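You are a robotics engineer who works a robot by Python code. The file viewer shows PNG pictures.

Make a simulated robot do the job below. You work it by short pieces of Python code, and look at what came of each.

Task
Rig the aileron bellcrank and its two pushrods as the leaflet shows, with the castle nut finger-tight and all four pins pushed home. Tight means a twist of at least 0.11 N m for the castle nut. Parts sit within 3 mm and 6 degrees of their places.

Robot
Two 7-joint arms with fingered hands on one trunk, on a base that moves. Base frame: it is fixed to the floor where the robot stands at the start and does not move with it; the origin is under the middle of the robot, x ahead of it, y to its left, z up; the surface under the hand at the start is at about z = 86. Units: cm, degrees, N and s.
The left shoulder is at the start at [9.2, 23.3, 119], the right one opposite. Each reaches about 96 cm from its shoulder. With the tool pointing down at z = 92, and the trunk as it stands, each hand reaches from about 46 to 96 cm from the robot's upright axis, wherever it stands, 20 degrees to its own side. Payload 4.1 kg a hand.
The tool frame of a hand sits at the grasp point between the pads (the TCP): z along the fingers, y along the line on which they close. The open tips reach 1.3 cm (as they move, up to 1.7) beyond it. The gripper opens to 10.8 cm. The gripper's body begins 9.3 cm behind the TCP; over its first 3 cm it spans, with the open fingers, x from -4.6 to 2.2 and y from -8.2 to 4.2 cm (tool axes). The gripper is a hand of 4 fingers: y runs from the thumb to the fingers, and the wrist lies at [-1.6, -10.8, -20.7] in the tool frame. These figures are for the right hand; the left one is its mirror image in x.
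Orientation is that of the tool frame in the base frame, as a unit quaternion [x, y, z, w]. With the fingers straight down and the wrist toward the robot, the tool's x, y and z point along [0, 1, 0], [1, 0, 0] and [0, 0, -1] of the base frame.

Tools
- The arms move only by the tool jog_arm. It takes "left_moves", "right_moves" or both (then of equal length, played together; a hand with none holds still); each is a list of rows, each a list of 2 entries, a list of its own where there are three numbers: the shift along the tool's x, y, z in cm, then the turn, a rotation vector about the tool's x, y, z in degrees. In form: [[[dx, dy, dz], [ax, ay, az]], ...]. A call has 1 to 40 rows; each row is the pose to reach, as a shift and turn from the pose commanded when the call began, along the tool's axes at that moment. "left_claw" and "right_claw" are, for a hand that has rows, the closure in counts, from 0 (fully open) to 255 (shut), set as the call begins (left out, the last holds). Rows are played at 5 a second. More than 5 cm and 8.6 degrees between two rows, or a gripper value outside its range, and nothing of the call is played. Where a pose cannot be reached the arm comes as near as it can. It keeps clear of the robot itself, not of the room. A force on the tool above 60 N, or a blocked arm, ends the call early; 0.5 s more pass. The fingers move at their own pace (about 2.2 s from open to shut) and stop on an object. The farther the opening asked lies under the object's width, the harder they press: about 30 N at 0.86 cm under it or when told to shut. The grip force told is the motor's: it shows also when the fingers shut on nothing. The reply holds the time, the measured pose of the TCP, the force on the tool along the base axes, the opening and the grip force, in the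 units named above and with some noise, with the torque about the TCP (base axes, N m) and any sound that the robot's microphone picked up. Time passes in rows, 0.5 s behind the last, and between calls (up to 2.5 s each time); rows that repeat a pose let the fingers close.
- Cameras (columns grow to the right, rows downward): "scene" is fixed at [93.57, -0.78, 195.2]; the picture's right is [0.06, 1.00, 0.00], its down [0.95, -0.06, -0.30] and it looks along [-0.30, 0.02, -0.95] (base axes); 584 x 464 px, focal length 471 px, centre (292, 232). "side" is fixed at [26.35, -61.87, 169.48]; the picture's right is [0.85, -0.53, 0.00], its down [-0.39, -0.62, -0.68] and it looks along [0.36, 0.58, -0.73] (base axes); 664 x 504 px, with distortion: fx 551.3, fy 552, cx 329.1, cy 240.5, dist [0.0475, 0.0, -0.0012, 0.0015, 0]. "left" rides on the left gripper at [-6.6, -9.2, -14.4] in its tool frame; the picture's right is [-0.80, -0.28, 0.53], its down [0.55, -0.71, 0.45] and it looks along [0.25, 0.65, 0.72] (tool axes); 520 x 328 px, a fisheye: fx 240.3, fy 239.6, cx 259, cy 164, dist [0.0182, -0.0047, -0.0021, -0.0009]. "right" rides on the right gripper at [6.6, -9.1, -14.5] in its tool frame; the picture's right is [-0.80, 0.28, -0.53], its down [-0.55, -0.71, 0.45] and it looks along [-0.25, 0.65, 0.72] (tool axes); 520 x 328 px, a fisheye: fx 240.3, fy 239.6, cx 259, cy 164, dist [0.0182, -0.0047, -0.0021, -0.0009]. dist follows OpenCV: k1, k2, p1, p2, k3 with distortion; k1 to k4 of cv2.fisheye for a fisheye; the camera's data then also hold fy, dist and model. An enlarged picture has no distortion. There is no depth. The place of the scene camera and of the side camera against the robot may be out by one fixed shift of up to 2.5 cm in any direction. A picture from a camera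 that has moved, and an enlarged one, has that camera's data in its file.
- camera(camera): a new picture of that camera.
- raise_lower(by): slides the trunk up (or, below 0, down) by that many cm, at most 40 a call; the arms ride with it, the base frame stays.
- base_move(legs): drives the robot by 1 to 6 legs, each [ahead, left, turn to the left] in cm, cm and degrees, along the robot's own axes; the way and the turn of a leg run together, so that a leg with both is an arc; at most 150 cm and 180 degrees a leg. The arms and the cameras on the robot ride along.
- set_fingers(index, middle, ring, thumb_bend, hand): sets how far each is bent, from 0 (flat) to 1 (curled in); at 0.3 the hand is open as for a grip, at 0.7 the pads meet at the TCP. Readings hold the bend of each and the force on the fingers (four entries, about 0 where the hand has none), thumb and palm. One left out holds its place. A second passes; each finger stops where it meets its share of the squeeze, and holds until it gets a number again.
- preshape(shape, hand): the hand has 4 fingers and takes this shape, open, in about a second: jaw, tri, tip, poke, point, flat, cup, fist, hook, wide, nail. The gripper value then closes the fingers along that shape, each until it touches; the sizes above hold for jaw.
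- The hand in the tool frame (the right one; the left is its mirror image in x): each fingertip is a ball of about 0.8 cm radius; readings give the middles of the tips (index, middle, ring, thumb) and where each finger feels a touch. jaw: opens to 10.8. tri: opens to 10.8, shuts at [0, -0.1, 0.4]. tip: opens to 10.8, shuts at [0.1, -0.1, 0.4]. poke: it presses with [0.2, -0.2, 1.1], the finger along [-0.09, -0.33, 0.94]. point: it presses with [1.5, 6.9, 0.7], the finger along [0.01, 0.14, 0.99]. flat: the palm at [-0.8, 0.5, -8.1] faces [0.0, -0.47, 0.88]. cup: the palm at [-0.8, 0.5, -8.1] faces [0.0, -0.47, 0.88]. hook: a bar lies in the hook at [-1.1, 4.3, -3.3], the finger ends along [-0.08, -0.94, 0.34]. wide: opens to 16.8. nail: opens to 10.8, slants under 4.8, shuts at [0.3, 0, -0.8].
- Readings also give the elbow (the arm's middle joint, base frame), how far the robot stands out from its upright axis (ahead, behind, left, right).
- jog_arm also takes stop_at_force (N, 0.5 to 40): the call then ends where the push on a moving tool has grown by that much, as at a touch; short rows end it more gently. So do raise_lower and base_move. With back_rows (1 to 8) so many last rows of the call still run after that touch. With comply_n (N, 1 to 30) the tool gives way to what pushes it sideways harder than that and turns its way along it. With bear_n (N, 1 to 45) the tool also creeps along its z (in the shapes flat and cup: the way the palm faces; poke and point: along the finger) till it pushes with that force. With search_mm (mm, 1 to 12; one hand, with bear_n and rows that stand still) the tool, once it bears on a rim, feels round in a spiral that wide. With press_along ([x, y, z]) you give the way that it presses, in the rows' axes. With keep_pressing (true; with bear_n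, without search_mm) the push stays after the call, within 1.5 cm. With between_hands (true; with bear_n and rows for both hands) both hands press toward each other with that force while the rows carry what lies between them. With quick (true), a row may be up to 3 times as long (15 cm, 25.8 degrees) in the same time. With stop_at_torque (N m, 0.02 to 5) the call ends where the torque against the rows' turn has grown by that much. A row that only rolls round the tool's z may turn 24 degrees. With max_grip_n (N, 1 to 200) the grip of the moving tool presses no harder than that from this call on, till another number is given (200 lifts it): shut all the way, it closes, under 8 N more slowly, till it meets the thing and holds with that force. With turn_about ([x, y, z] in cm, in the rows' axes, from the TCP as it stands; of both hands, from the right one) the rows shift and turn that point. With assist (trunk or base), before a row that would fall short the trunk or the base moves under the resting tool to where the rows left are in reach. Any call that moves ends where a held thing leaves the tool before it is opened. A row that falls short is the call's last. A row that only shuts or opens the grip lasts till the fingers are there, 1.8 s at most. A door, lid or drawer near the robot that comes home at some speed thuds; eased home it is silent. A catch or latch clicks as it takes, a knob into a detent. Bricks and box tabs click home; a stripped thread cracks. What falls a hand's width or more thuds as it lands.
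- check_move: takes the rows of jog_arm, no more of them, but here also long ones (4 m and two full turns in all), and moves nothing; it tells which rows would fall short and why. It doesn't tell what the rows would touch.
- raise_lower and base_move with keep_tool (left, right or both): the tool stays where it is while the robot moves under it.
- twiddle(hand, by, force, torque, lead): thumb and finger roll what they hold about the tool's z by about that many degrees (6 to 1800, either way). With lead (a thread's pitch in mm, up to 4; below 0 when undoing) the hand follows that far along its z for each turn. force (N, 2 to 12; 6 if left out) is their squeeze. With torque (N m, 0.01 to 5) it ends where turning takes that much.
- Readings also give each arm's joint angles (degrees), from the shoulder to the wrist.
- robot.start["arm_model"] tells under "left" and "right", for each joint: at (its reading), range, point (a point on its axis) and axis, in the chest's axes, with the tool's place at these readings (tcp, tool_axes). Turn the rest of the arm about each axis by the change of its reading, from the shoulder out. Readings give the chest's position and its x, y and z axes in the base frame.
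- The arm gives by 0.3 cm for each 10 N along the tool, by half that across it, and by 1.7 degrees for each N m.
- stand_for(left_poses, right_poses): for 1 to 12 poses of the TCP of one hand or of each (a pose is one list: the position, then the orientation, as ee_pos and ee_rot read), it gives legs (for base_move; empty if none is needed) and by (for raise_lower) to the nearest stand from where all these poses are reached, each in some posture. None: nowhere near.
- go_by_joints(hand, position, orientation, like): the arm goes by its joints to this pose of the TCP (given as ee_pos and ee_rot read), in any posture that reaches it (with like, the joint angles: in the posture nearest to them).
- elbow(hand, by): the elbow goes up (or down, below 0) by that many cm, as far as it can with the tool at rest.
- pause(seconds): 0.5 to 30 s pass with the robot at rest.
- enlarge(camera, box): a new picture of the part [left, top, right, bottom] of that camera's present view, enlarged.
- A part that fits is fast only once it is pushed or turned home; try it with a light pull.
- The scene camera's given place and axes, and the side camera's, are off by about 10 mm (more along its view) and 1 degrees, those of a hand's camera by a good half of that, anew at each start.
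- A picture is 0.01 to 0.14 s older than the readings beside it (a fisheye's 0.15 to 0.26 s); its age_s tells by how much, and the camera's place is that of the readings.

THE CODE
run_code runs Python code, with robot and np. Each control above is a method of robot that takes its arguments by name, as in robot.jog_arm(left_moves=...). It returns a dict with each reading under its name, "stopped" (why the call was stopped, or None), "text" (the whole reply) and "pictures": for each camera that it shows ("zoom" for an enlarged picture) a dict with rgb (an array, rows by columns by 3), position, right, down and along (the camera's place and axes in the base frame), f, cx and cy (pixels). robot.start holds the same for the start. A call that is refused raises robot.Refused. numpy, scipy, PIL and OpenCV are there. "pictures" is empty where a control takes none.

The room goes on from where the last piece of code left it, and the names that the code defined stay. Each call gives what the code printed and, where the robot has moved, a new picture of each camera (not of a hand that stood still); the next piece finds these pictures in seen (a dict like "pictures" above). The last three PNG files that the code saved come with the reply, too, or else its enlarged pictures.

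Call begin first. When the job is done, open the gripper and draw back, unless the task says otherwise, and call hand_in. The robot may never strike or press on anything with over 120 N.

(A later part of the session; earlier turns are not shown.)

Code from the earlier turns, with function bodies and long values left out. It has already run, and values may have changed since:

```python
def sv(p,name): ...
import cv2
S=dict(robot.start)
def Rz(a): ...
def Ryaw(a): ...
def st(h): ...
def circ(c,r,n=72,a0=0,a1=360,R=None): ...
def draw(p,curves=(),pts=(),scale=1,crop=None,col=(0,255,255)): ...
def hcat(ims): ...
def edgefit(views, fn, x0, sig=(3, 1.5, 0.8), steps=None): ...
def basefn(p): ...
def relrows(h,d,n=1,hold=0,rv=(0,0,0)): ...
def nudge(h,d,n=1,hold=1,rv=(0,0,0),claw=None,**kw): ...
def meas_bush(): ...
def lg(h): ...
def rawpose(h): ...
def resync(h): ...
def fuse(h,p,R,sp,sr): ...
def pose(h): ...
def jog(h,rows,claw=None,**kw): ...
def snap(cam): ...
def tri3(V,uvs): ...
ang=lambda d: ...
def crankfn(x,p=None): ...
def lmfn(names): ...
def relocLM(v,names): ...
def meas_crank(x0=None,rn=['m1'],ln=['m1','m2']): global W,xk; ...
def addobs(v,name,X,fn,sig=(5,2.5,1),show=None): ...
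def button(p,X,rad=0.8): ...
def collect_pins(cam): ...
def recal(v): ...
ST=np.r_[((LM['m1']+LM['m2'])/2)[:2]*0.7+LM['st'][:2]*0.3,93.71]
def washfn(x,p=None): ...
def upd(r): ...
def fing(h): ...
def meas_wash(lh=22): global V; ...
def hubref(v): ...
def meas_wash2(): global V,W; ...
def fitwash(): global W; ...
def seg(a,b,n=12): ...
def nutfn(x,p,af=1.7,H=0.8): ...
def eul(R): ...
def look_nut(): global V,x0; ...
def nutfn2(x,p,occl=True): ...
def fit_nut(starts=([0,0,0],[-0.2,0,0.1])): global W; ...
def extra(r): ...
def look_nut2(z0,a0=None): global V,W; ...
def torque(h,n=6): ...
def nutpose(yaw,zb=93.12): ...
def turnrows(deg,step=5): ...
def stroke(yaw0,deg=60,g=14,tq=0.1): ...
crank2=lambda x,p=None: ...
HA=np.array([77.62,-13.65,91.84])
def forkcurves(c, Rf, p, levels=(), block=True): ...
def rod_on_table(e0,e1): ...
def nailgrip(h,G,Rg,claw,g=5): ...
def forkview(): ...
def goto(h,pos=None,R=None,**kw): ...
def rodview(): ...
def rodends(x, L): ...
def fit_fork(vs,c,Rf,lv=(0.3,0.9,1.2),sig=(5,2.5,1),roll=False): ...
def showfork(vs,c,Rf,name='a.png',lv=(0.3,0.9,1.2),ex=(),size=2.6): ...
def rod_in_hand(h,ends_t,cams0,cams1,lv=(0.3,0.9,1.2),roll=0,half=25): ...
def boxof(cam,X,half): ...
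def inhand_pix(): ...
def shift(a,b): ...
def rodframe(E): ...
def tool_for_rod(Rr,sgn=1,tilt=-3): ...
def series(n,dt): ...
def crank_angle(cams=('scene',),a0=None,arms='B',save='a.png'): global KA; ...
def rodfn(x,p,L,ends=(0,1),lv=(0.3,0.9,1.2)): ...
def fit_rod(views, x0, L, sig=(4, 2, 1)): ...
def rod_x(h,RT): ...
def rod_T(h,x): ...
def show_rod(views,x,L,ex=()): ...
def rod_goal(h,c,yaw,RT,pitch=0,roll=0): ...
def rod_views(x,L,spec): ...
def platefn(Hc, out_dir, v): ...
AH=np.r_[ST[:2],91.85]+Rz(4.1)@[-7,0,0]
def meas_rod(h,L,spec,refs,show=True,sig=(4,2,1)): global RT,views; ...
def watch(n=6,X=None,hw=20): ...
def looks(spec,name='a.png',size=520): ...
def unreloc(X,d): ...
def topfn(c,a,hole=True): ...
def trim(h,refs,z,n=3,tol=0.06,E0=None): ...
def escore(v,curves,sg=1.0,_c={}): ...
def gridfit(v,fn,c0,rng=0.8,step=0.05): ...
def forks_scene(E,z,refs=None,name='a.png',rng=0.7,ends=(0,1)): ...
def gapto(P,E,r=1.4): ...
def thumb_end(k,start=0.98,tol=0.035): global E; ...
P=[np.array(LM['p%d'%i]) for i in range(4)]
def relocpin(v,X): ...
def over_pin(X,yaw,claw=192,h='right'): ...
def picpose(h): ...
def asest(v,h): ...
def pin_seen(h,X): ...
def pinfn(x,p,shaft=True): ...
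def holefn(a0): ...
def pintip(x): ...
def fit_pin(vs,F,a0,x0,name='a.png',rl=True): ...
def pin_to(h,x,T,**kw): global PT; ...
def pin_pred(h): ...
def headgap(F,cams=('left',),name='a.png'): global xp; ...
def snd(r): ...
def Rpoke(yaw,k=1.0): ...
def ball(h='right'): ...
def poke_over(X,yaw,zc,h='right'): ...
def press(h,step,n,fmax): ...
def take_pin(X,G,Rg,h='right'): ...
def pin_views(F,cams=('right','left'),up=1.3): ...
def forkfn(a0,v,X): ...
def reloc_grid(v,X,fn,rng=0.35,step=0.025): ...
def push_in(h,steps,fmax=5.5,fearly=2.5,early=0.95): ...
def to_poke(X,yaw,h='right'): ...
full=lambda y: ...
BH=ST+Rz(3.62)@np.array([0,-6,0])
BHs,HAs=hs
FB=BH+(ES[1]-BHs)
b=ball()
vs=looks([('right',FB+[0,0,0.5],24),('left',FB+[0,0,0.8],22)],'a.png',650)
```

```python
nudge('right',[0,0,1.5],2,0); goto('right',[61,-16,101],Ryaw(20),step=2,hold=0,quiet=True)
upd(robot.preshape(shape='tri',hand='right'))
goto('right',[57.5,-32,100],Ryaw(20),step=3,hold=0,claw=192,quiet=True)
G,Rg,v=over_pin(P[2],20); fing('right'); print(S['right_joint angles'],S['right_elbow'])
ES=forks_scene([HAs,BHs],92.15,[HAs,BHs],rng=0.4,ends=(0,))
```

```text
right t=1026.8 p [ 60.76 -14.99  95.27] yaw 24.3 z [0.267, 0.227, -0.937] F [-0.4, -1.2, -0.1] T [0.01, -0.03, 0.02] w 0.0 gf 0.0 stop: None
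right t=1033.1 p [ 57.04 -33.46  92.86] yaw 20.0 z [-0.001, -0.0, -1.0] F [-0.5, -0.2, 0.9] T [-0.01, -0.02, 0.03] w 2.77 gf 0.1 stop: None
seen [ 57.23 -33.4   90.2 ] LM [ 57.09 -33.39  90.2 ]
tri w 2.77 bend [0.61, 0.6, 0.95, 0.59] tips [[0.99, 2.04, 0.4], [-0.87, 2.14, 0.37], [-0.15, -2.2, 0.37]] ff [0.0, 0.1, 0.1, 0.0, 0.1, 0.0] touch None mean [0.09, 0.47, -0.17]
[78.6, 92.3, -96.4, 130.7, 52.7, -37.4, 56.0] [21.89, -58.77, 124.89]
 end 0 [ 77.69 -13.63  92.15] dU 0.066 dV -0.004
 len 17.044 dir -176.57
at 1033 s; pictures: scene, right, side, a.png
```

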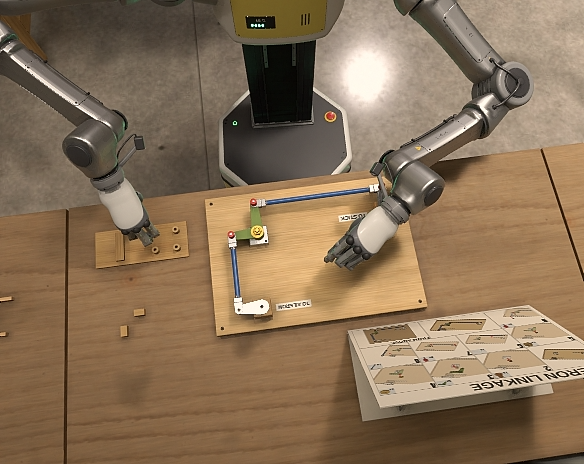

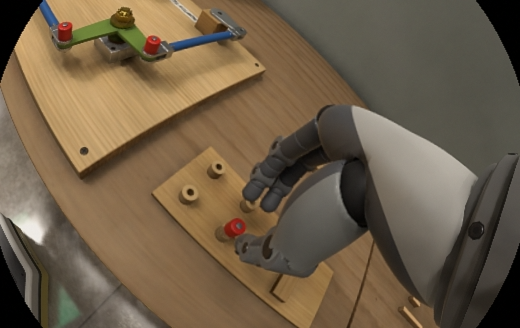

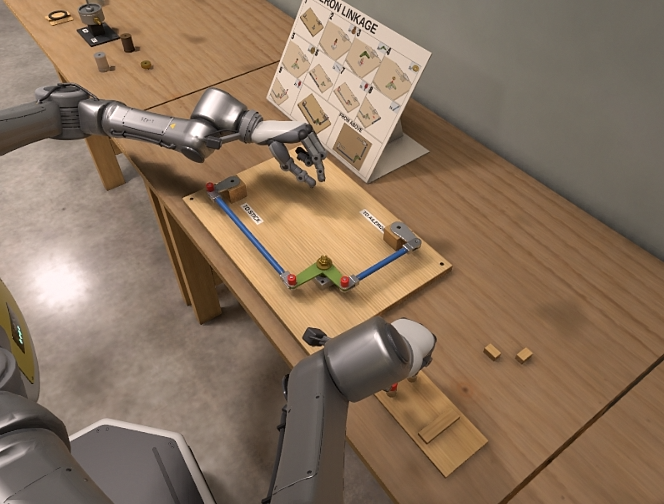

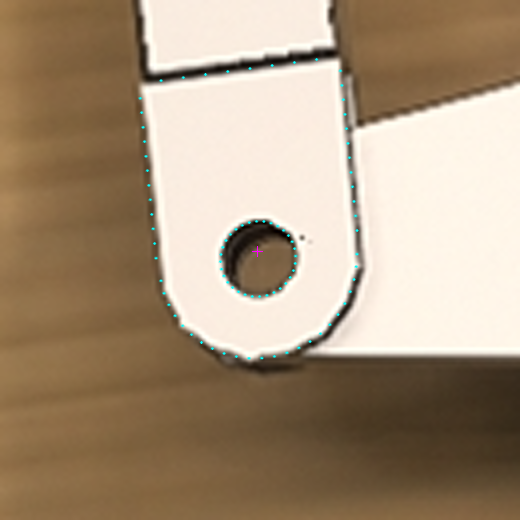

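```python
take_pin(P[2],G,Rg)
FH=HA+(ES[0]-HAs); FH[2]=92.15; print(FH)
goto('right',[FH[0],FH[1],99.6],Ryaw(39),step=3,hold=0,quiet=True,claw=255,max_grip_n=9)
goto('right',[FH[0],FH[1],96.3],Ryaw(39),step=1,hold=3); fing('right')
PRI={'left':((0.03,-0.06),0.18)}
p,R=pose('right'); x0=np.r_[p+R@[0,0.05,1.3],0,1]
xp,V=fit_pin(pin_views(FH),FH,3.45,x0)
```

```text
right t=1034.8 p [ 57.13 -33.37  89.95] yaw 20.0 z [-0.001, -0.0, -1.0] F [0.6, -0.9, 0.4] T [-0.02, 0.0, 0.03] w 2.77 gf 0.1 stop: None
in tool [ 0.03 -0.12 -0.25]
right t=1038.6 p [ 57.02 -33.45  89.94] yaw 20.0 z [-0.001, 0.0, -1.0] F [-0.6, -0.5, 0.5] T [0.02, -0.01, 0.01] w 0.67 gf 6.8 stop: None
tri w 0.67 bend [0.68, 0.7, 1.0, 0.66] tips [[1.05, 1.09, 0.41], [-0.99, 0.54, 0.38], [0.09, -1.36, 0.26]] ff [3.7, 2.7, 0.1, 0.1, 5.7, 0.0] touch [[0.56, 0.58, 0.39], [-0.43, 0.39, 0.41], None, [0.05, -0.78, 0.38]] mean [0.26, -0.16, -0.16]
right t=1040.7 p [ 57.01 -33.45  92.35] yaw 20.0 z [-0.001, 0.0, -1.0] F [1.0, -0.3, -0.5] T [0.0, -0.03, 0.02] w 0.64 gf 6.9 stop: None
right t=1041.8 p [ 56.96 -33.46  99.36] yaw 20.0 z [-0.002, 0.0, -1.0] F [-0.2, 0.0, 0.2] T [0.01, -0.01, 0.0] w 0.54 gf 6.7 stop: None
tri w 0.54 bend [0.68, 0.7, 1.0, 0.67] tips [[0.88, 1.03, 0.42], [-0.99, 0.54, 0.38], [0.09, -1.36, 0.26]] ff [4.4, 2.9, 0.1, 0.0, 5.4, 0.0] touch [[0.58, 0.58, 0.44], [-0.44, 0.36, 0.35], None, [0.1, -0.68, 0.23]] mean None
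[ 77.69 -13.65  92.15]
right t=1047.1 p [ 77.74 -13.68  96.28] yaw 39.0 z [-0.001, 0.0, -1.0] F [-0.7, 0.3, -0.9] T [0.02, 0.01, -0.04] w 0.36 gf 5.7 stop: None
tri w 0.36 bend [0.67, 0.7, 1.0, 0.67] tips [[1.02, 1.0, 0.43], [-0.97, 0.61, 0.52], [0.09, -1.36, 0.26]] ff [4.8, 3.1, 0.1, 0.0, 5.2, 0.0] touch [[0.53, 0.58, 0.53], [-0.56, 0.3, 0.53], None, [0.16, -0.67, 0.29]] mean [-0.04, -0.21, 0.02]
  reloc right [ 0.06 -0.11]
  reloc left [-0.08  0.01]
pin [ 77.66 -13.55  94.75   0.02   3.26] tip-hole [-0.13  0.1   0.71]
at 1047 s; pictures: scene, right, side, a.png
```

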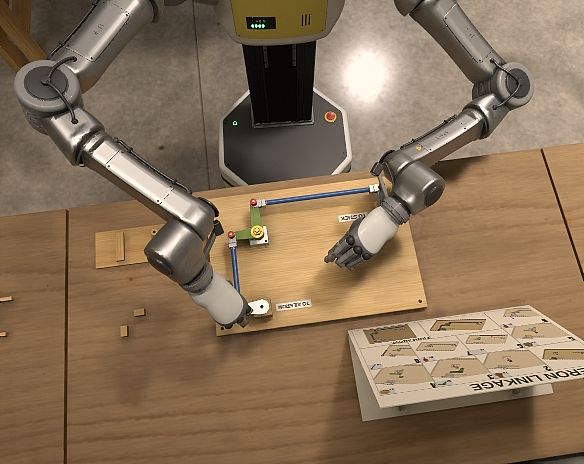

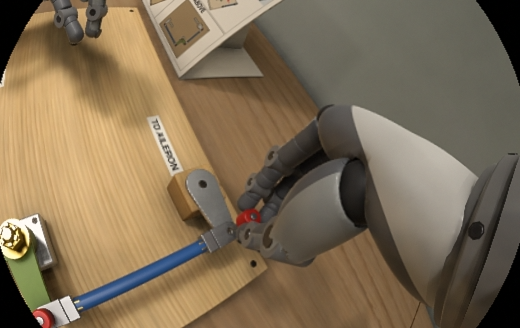

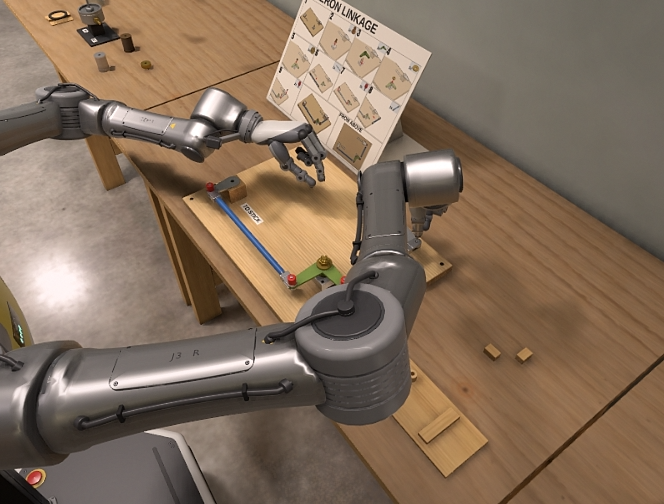

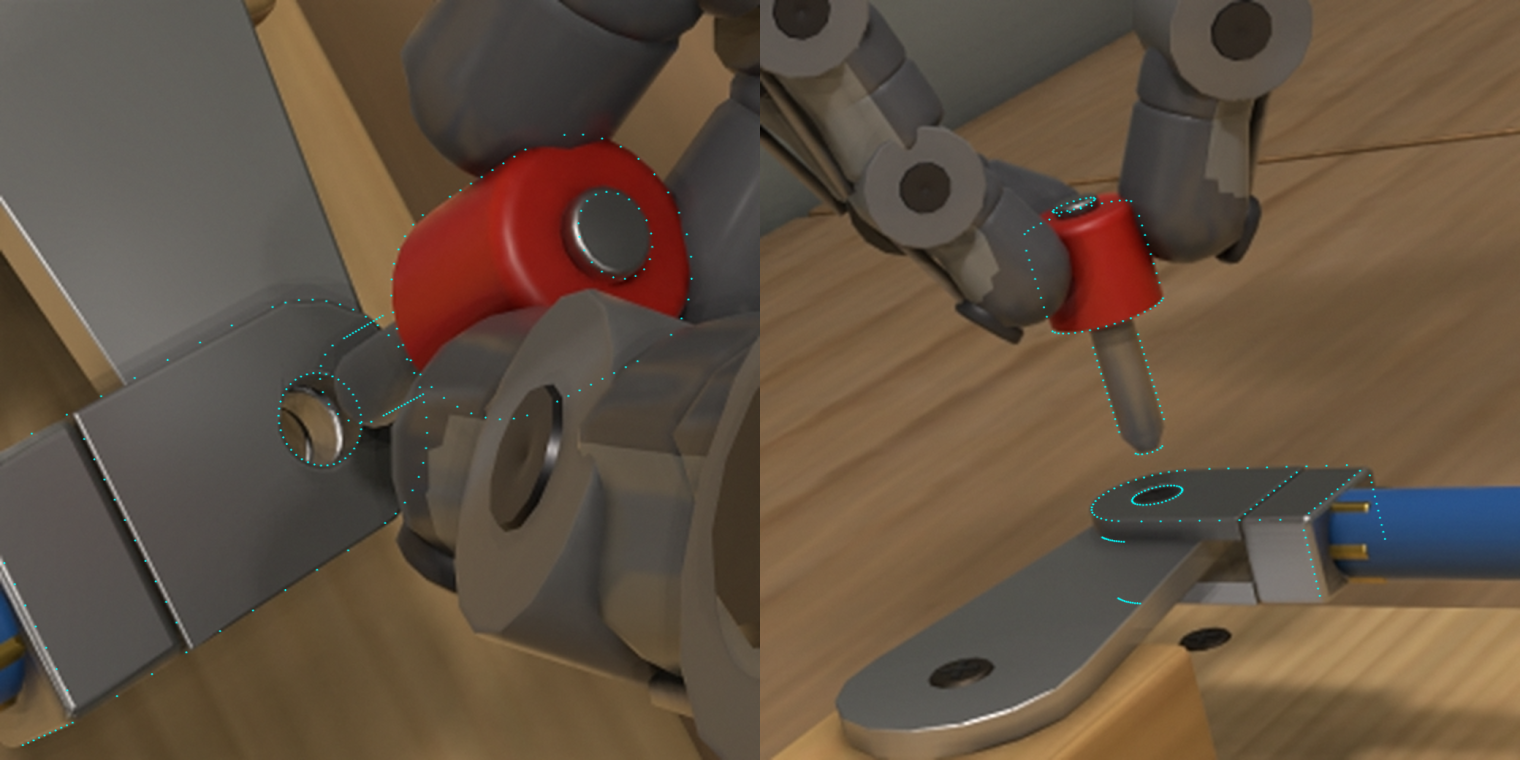

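```python
def refit(V,x,F,a0):
    fn=lambda x,p:(lambda o:o+o[5:]+o[5:])(pinfn(x,p))
    res=[]
    for tx in(-3,0,3):
        for ty in(-3,0,3):
            y=edgefit(V,fn,np.array(x)+[0,0,0,tx,ty],sig=(2.5,1.2),steps=[.02,.02,.02,.7,.7]); res.append((sum(escore(v,fn(y,v)) for v in V),y))
    res.sort(key=lambda t:-t[0])
    for s,y in res[:4]: print('%.1f'%s,y,pintip(y)-F)
    x=res[0][1]
    sv(hcat([cv2.resize(draw(v,pinfn(x,v)+forkfn(a0,v,F)(F),scale=2),(760,760),interpolation=cv2.INTER_AREA) for v in V]),'a.png'); return x
xp=refit(V,xp,FH,3.45)
```

```text
1127.4 [ 77.68 -13.57  94.78  -2.13   1.31] [-0.05  0.01  0.73]
1127.4 [ 77.68 -13.57  94.78  -2.13   1.31] [-0.05  0.01  0.73]
1127.4 [ 77.68 -13.57  94.78  -2.13   1.31] [-0.05  0.01  0.73]
1127.4 [ 77.68 -13.57  94.78  -2.13   1.31] [-0.05  0.01  0.73]
at 1047 s; pictures: a.png
```

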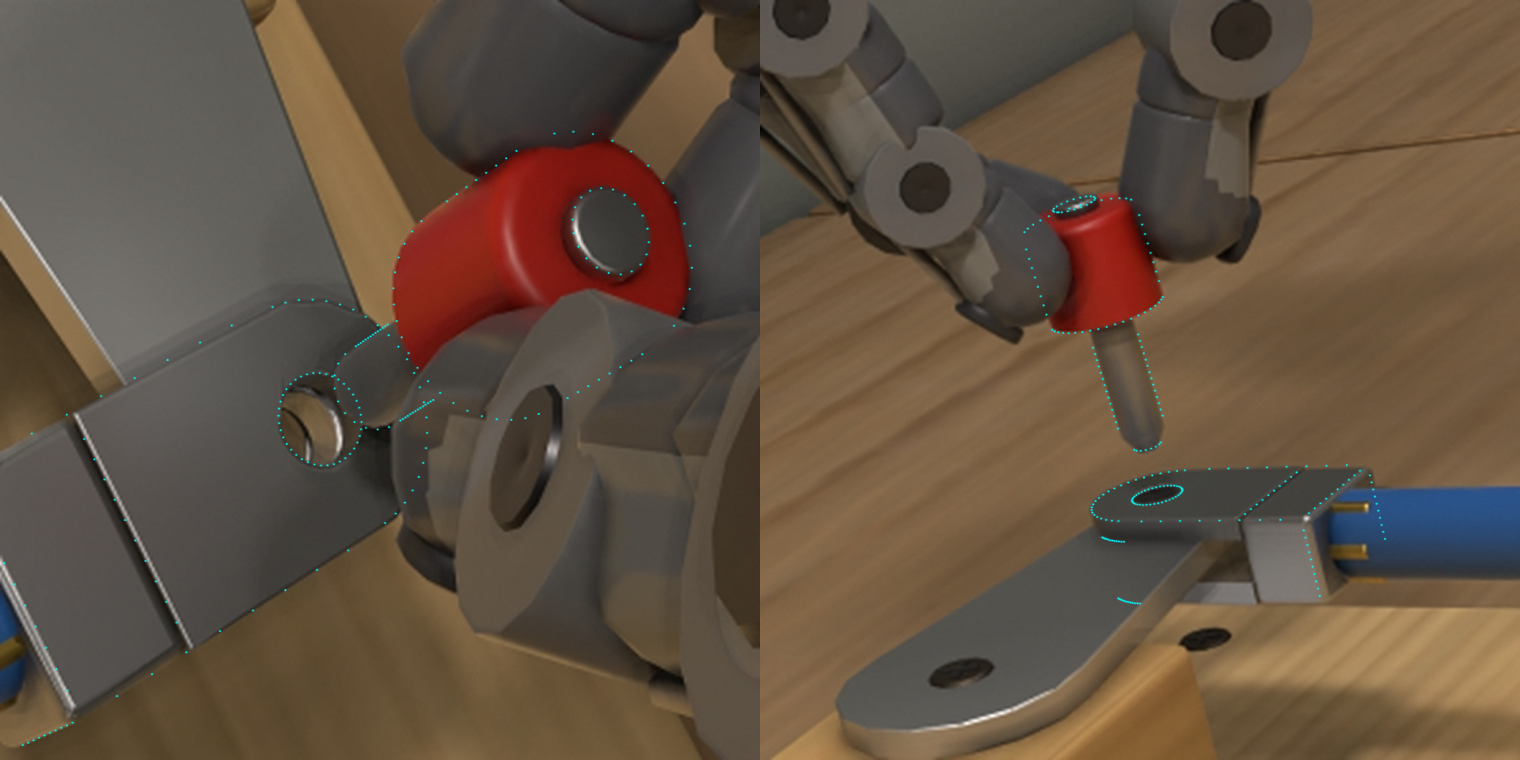

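```python
AIM=FH+0.5*np.r_[(HA-FH)[:2],0]
pin_to('right',xp,AIM+[0,0,0.3],step=0.3,astep=1.5,hold=3,claw=255,max_grip_n=10)
xp,V=fit_pin(pin_views(FH),FH,3.45,pin_pred('right')); xp=refit(V,xp,FH,3.45); fing('right'); print('to aim',AIM-pintip(xp))
```

```text
right t=1048.6 p [ 77.71 -13.88  95.82] yaw 38.9 z [0.022, 0.038, -0.999] F [-0.2, 0.5, -0.4] T [-0.02, 0.02, 0.02] w 0.47 gf 6.8 stop: None
  reloc right [-0.02 -0.03]
  reloc left [-0.08 -0.  ]
pin [ 77.62 -13.71  94.36  -0.31  -0.5 ] tip-hole [-0.05 -0.07  0.31]
1080.2 [ 77.64 -13.71  94.33  -0.29  -0.29] [-0.04 -0.07  0.28]
1080.2 [ 77.64 -13.71  94.33  -0.29  -0.29] [-0.04 -0.07  0.28]
1079.9 [ 77.64 -13.71  94.33  -0.29  -0.29] [-0.04 -0.07  0.28]
1079.9 [ 77.64 -13.71  94.33  -0.29  -0.29] [-0.04 -0.07  0.28]
tri w 0.47 bend [0.68, 0.7, 1.0, 0.66] tips [[0.94, 1.0, 0.49], [-0.97, 0.61, 0.52], [0.09, -1.36, 0.26]] ff [6.0, 3.4, 0.0, 0.0, 6.1, 0.0] touch [[0.49, 0.6, 0.33], [-0.5, 0.29, 0.48], None, [0.14, -0.8, 0.36]] mean [0.1, -0.21, 0.06]
to aim [ 0.01  0.07 -0.28]
at 1049 s; pictures: scene, right, side, a.png
```

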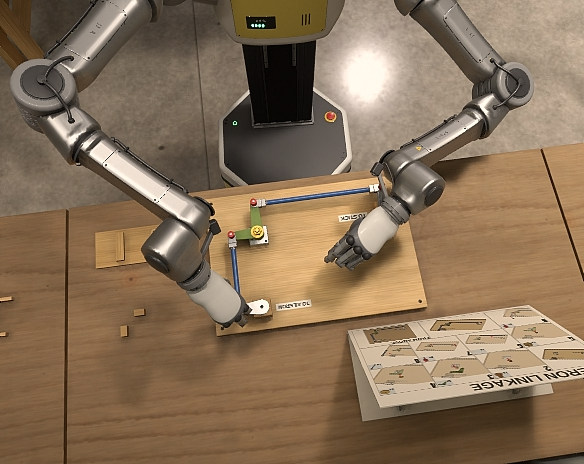

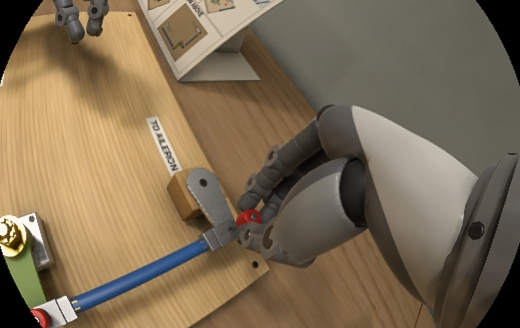

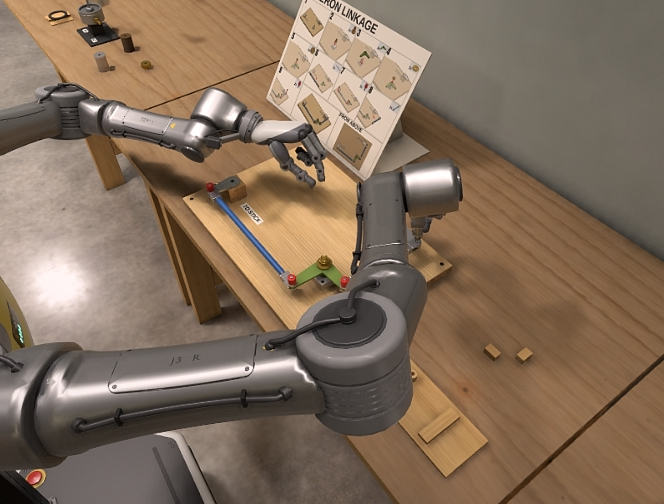

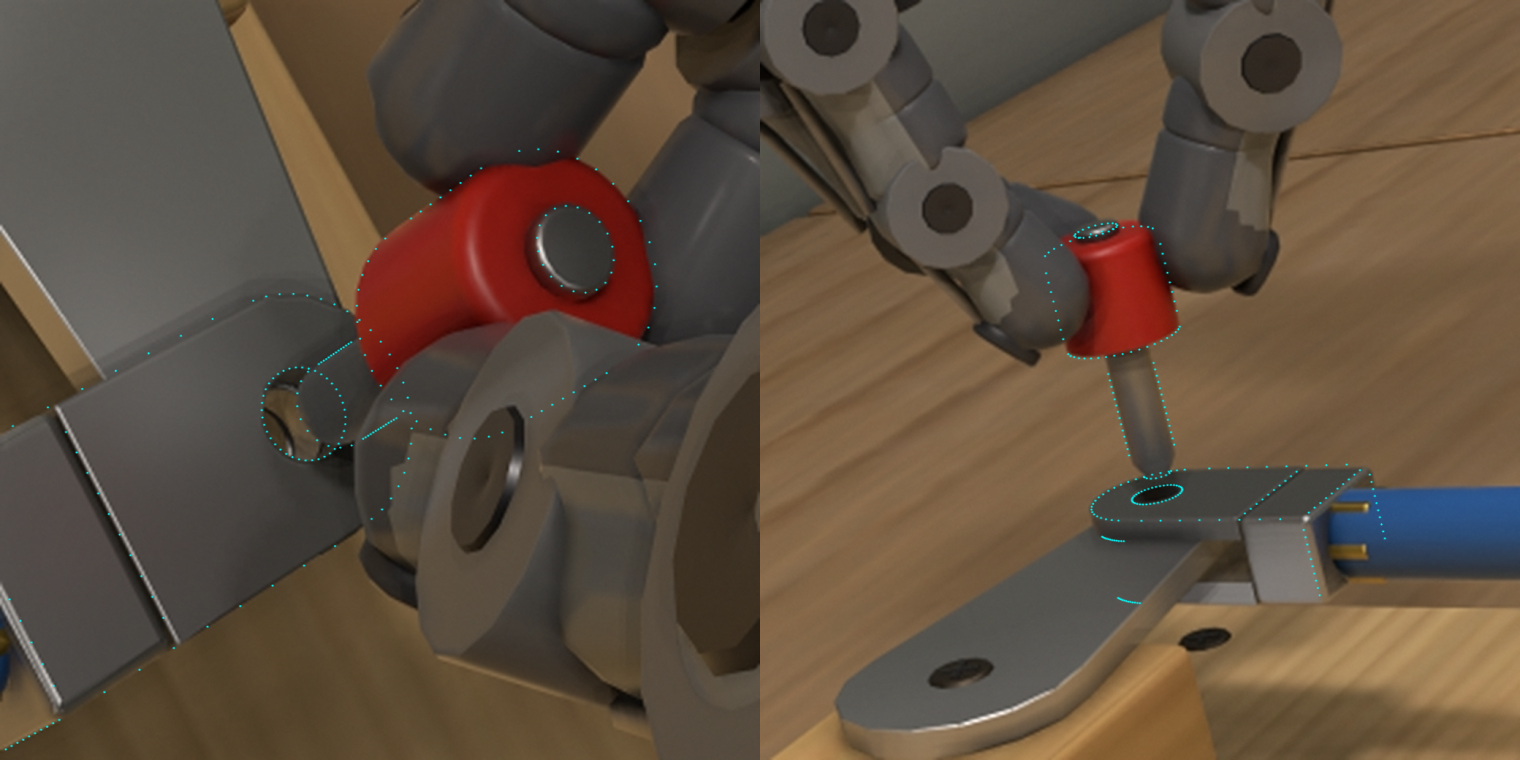

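```python
nudge('right',[0.01,0.07,-0.15],1,1)
tot=push_in('right',[0.2]*10,early=0.7,fmax=5)
looks([('right',FH+[0,0,1],24),('left',FH+[0,0,0.8],16)],'a.png',700); fing('right')
```

```text
right t=1049.5 p [ 77.72 -13.82  95.64] yaw 38.9 z [0.023, 0.037, -0.999] F [-0.5, 0.5, -0.3] T [-0.01, 0.0, -0.02] w 0.49 gf 7.3 stop: None
0.20 [ 77.71 -13.82  95.43] [0.02, 0.23, -0.03] [5.8, 3.5, 0.0, 0.1, 5.7, 0.0] []
0.40 [ 77.7  -13.81  95.25] [0.37, 0.18, 0.09] [5.9, 3.4, 0.1, 0.0, 5.5, 0.0] []
0.60 [ 77.71 -13.79  95.03] [-0.22, -0.7, 0.11] [4.7, 2.7, 0.0, 0.1, 6.1, 0.0] []
0.80 [ 77.69 -13.8   94.84] [-0.18, -0.46, 1.74] [5.8, 3.7, 0.0, 0.0, 8.0, 0.0] []
1.00 [ 77.69 -13.79  94.67] [0.87, -0.54, 3.28] [6.3, 5.9, 0.1, 0.1, 8.5, 0.1] []
1.20 [ 77.68 -13.8   94.47] [1.11, -0.48, 2.62] [8.7, 7.3, 0.1, 0.0, 8.6, 0.0] []
1.40 [ 77.67 -13.81  94.27] [1.28, -0.6, 2.53] [8.6, 7.6, 0.1, 0.1, 8.5, 0.0] []
1.60 [ 77.67 -13.8   94.09] [1.41, -1.39, 3.46] [8.1, 7.0, 0.0, 0.0, 8.7, 0.0] []
1.80 [ 77.66 -13.8   93.93] [2.2, -1.25, 4.82] [8.4, 8.3, 0.0, 0.0, 8.6, 0.0] []
2.00 [ 77.66 -13.77  93.76] [2.15, -1.65, 7.46] [8.8, 8.5, 0.1, 0.0, 9.8, 0.1] []
tri w 0.52 bend [0.69, 0.71, 1.0, 0.66] tips [[0.95, 1.04, 0.4], [-0.95, 0.65, 0.4], [-0.01, -1.34, 0.23]] ff [8.8, 8.5, 0.1, 0.0, 9.8, 0.1] touch [[0.63, 0.57, 0.43], [-0.45, 0.25, 0.85], None, [0.11, -0.68, 0.27]] mean [2.15, -1.65, 7.46]
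at 1061 s; pictures: scene, right, side, a.png
```

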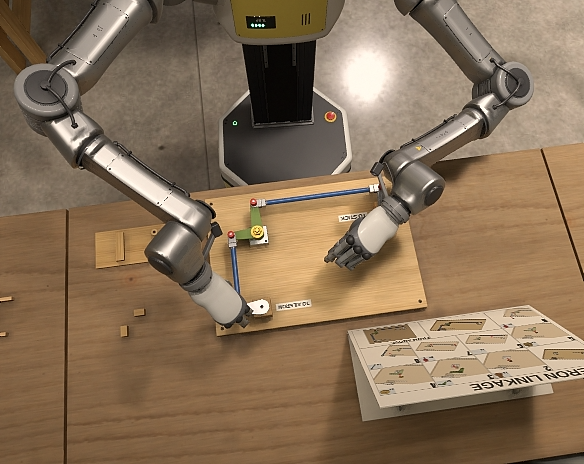

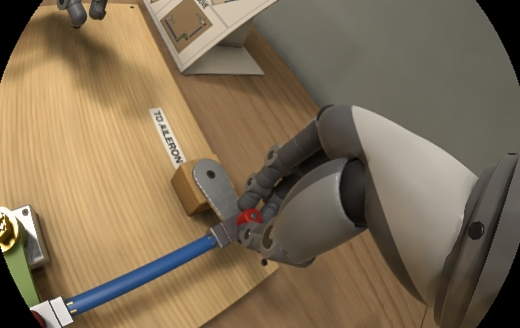

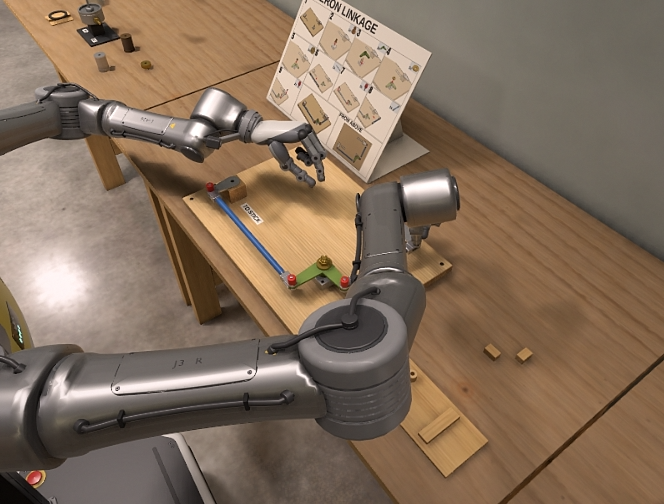

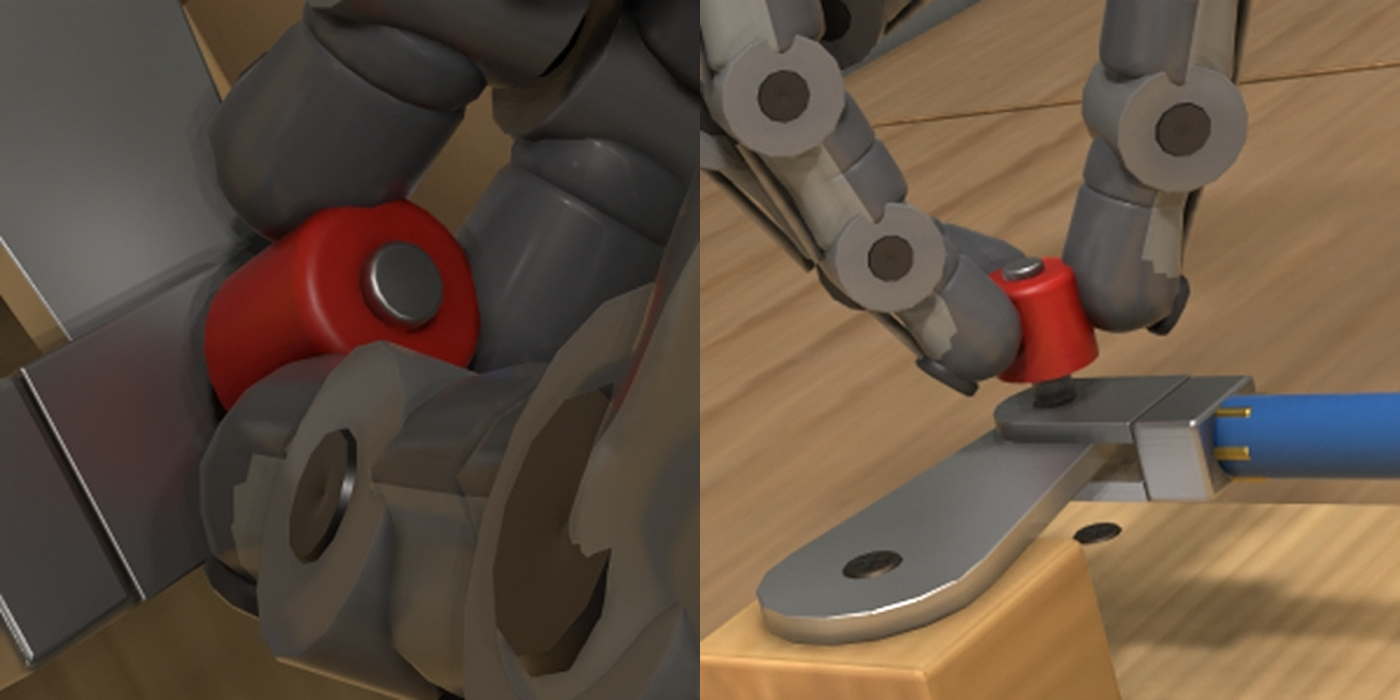

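```python
to_poke(HA+0.08*Rz(39)[:,0],39); print(S['right_joint angles'],S['right_elbow'])
vs=looks([('right',FH+[0,0,2],24),('left',FH+[0,0,2],18)],'b.png')
b=ball(); sv(hcat([cv2.resize(draw(v,[circ(b,0.8,30,R=np.c_[v['right'],v['down'],v['along']]),seg(b,b-[0,0,2.5])]),(650,650)) for v in vs[:2]]),'b.png')
```

```text
right t=1061.4 p [ 77.64 -13.76  94.09] yaw 38.9 z [0.026, 0.036, -0.999] F [2.8, -2.2, 3.1] T [-0.02, -0.05, -0.04] w 0.55 gf 9.9 stop: None
right t=1065.0 p [ 77.63 -13.76  99.09] yaw 38.9 z [0.026, 0.036, -0.999] F [0.3, 0.3, -0.8] T [0.01, -0.03, 0.01] w 3.02 gf 0.0 stop: None
[0.26, -0.04, 0.31]
right t=1069.9 p [ 77.79 -13.91  95.78] yaw 38.1 z [0.198, 0.278, -0.94] F [0.0, 0.1, -0.2] T [-0.02, 0.02, 0.01] w 0.02 gf 0.1 stop: None
right t=1070.6 p [ 77.82 -13.83  95.39] yaw 38.1 z [0.198, 0.279, -0.94] F [0.5, -0.3, 0.6] T [0.01, 0.01, 0.03] w 0.02 gf 0.0 stop: None
[ 77.62 -13.61  95.18]
[77.6, 58.9, -84.6, 96.0, 67.8, -19.3, 33.2] [39.4, -47.39, 117.99]
at 1071 s; pictures: scene, right, side, b.png
```

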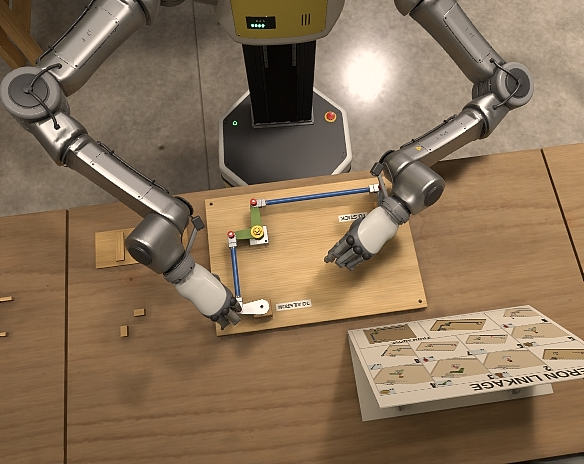

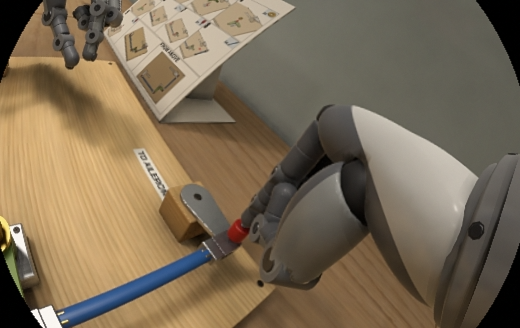

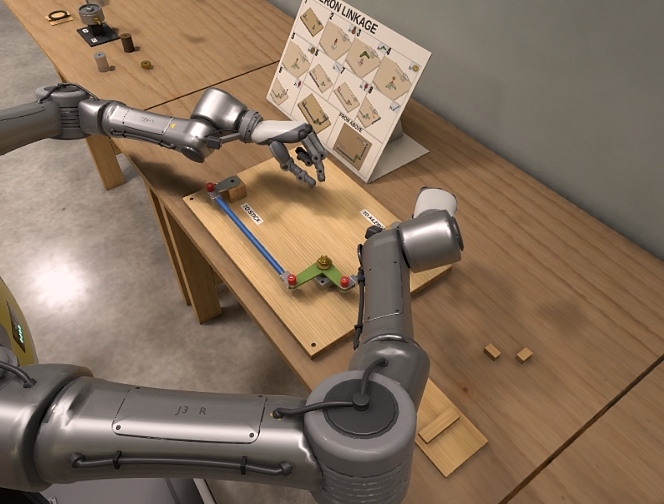

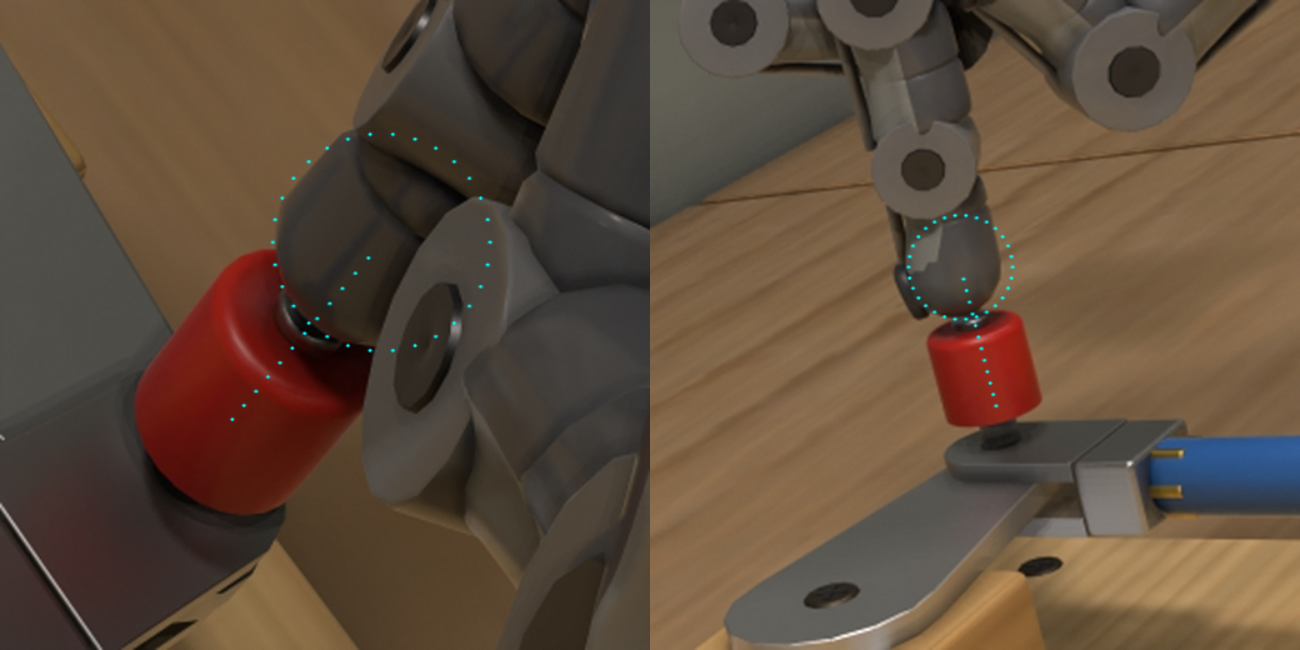

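```python
nudge('right',0.13*Rz(39)[:,0]+[0,0,-0.15],1,1)
press('right',0.17,12,11.5)
vs=looks([('right',FH+[0,0,0.5],24),('left',FH+[0,0,0.8],16)],'a.png',650)
```

```text
right t=1071.4 p [ 77.91 -13.76  95.15] yaw 38.1 z [0.197, 0.281, -0.939] F [-0.3, 0.6, 0.7] T [-0.01, 0.0, -0.01] w 0.02 gf 0.1 stop: None
[ 77.88 -13.47  94.76] [-0.03, -0.09, 0.42] 0.6 []
[ 77.88 -13.49  94.62] [0.98, 0.02, 2.41] 2.8 []
[ 77.89 -13.52  94.46] [0.55, -0.25, 4.63] 5.1 []
[ 77.91 -13.49  94.41] [0.36, -0.47, 7.44] 7.5 []
[ 77.7  -13.45  94.17] [0.71, 0.07, 8.91] 9.0 []
[ 78.   -13.48  94.05] [-0.34, -0.39, 10.14] 10.2 []
[ 78.08 -13.33  93.98] [-1.13, -1.61, 9.67] 9.2 []
[ 78.08 -13.32  93.85] [-0.9, -1.49, 10.4] 9.5 ['heard: snap']
[ 78.08 -13.31  93.72] [-1.24, -1.89, 10.87] 11.4 []
  [resync right: off by [-0.02 -0.16  0.48], 0.3 deg]
[ 78.06 -13.47  94.04] [-1.23, -1.5, 13.22] 13.6 []
at 1080 s; pictures: scene, right, side, a.png
```

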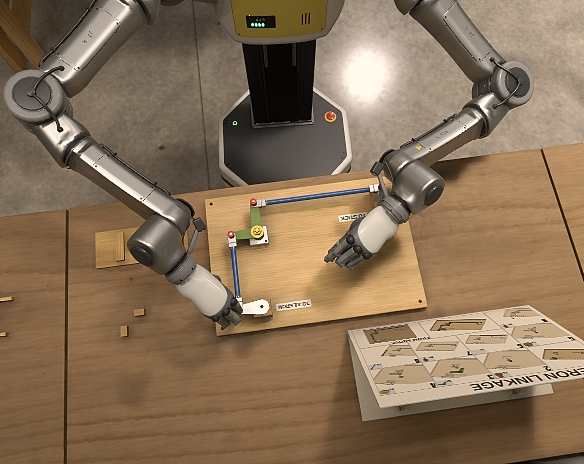

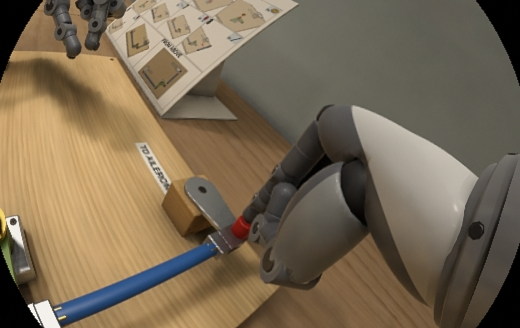

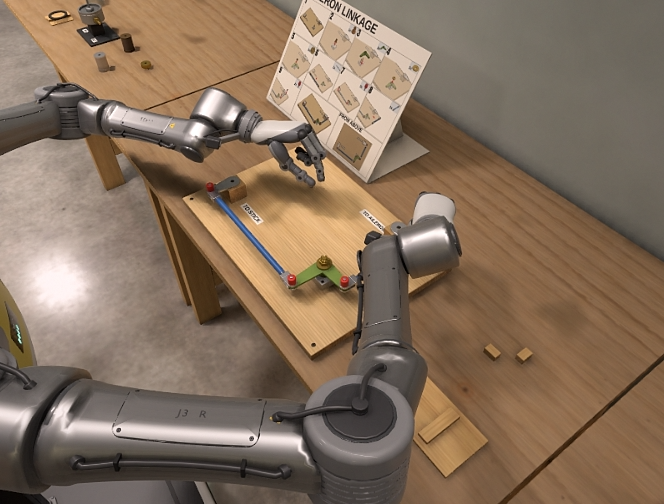

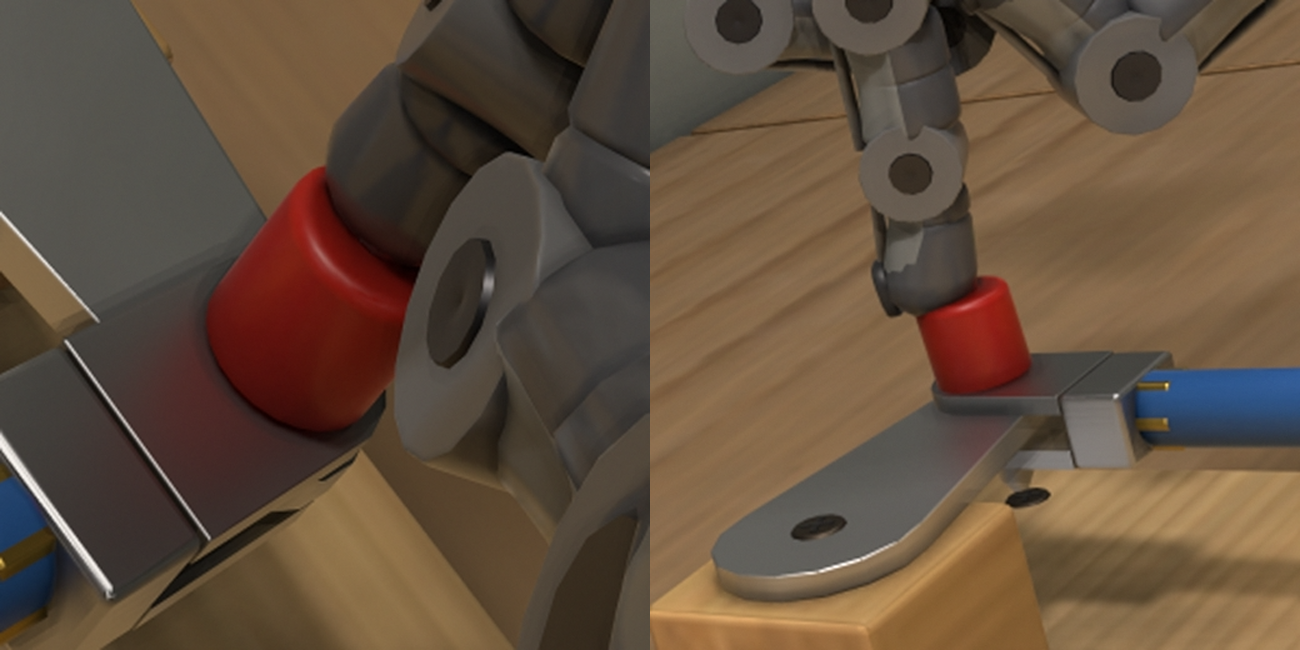

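```python
nudge('right',[0,0,1.5],2,0); goto('right',[74,-22,106],Ryaw(20),step=2.5,hold=0,quiet=True)
upd(robot.preshape(shape='jaw',hand='right'))
goto('right',[66,-36,110],Ryaw(0),step=3,hold=2,claw=0,max_grip_n=200); print(S['right_joint angles'],S['right_elbow'])
N_=np.r_[ST[:2],92.3]
looks([('left',HA+[0,0,0.5],14),('left',BH+[0,0,0.5],16),('left',AH+[0,0,0.5],16)],'a.png')
looks([('left',N_-[0,0,0.8],26),('right',N_-[0,0,0.5],20),('side',N_-[0,0,0.5],(20,20))],'b.png')
looks([('right',HA+[0,0,0.3],16),('right',BH+[0,0,0.3],16),('right',AH+[0,0,0.3],16)],'c.png');
```

```text
[resync right: off by [-0.    0.24 -0.7 ], 0.5 deg]
right t=1080.8 p [ 77.86 -13.61  94.93] yaw 38.0 z [0.197, 0.279, -0.94] F [0.0, -0.2, 0.0] T [-0.04, -0.03, 0.0] w 0.02 gf 0.0 stop: None
right t=1085.5 p [ 65.86 -36.05 109.89] yaw -0.1 z [-0.002, 0.002, -1.0] F [0.3, 0.6, -1.3] T [-0.01, 0.03, -0.02] w 10.73 gf 0.1 stop: None
[97.0, 86.8, -87.6, 115.3, 77.8, -60.6, 55.8] [25.08, -55.47, 129.74]
at 1085 s; pictures: scene, right, side, a.png, b.png, c.png
```

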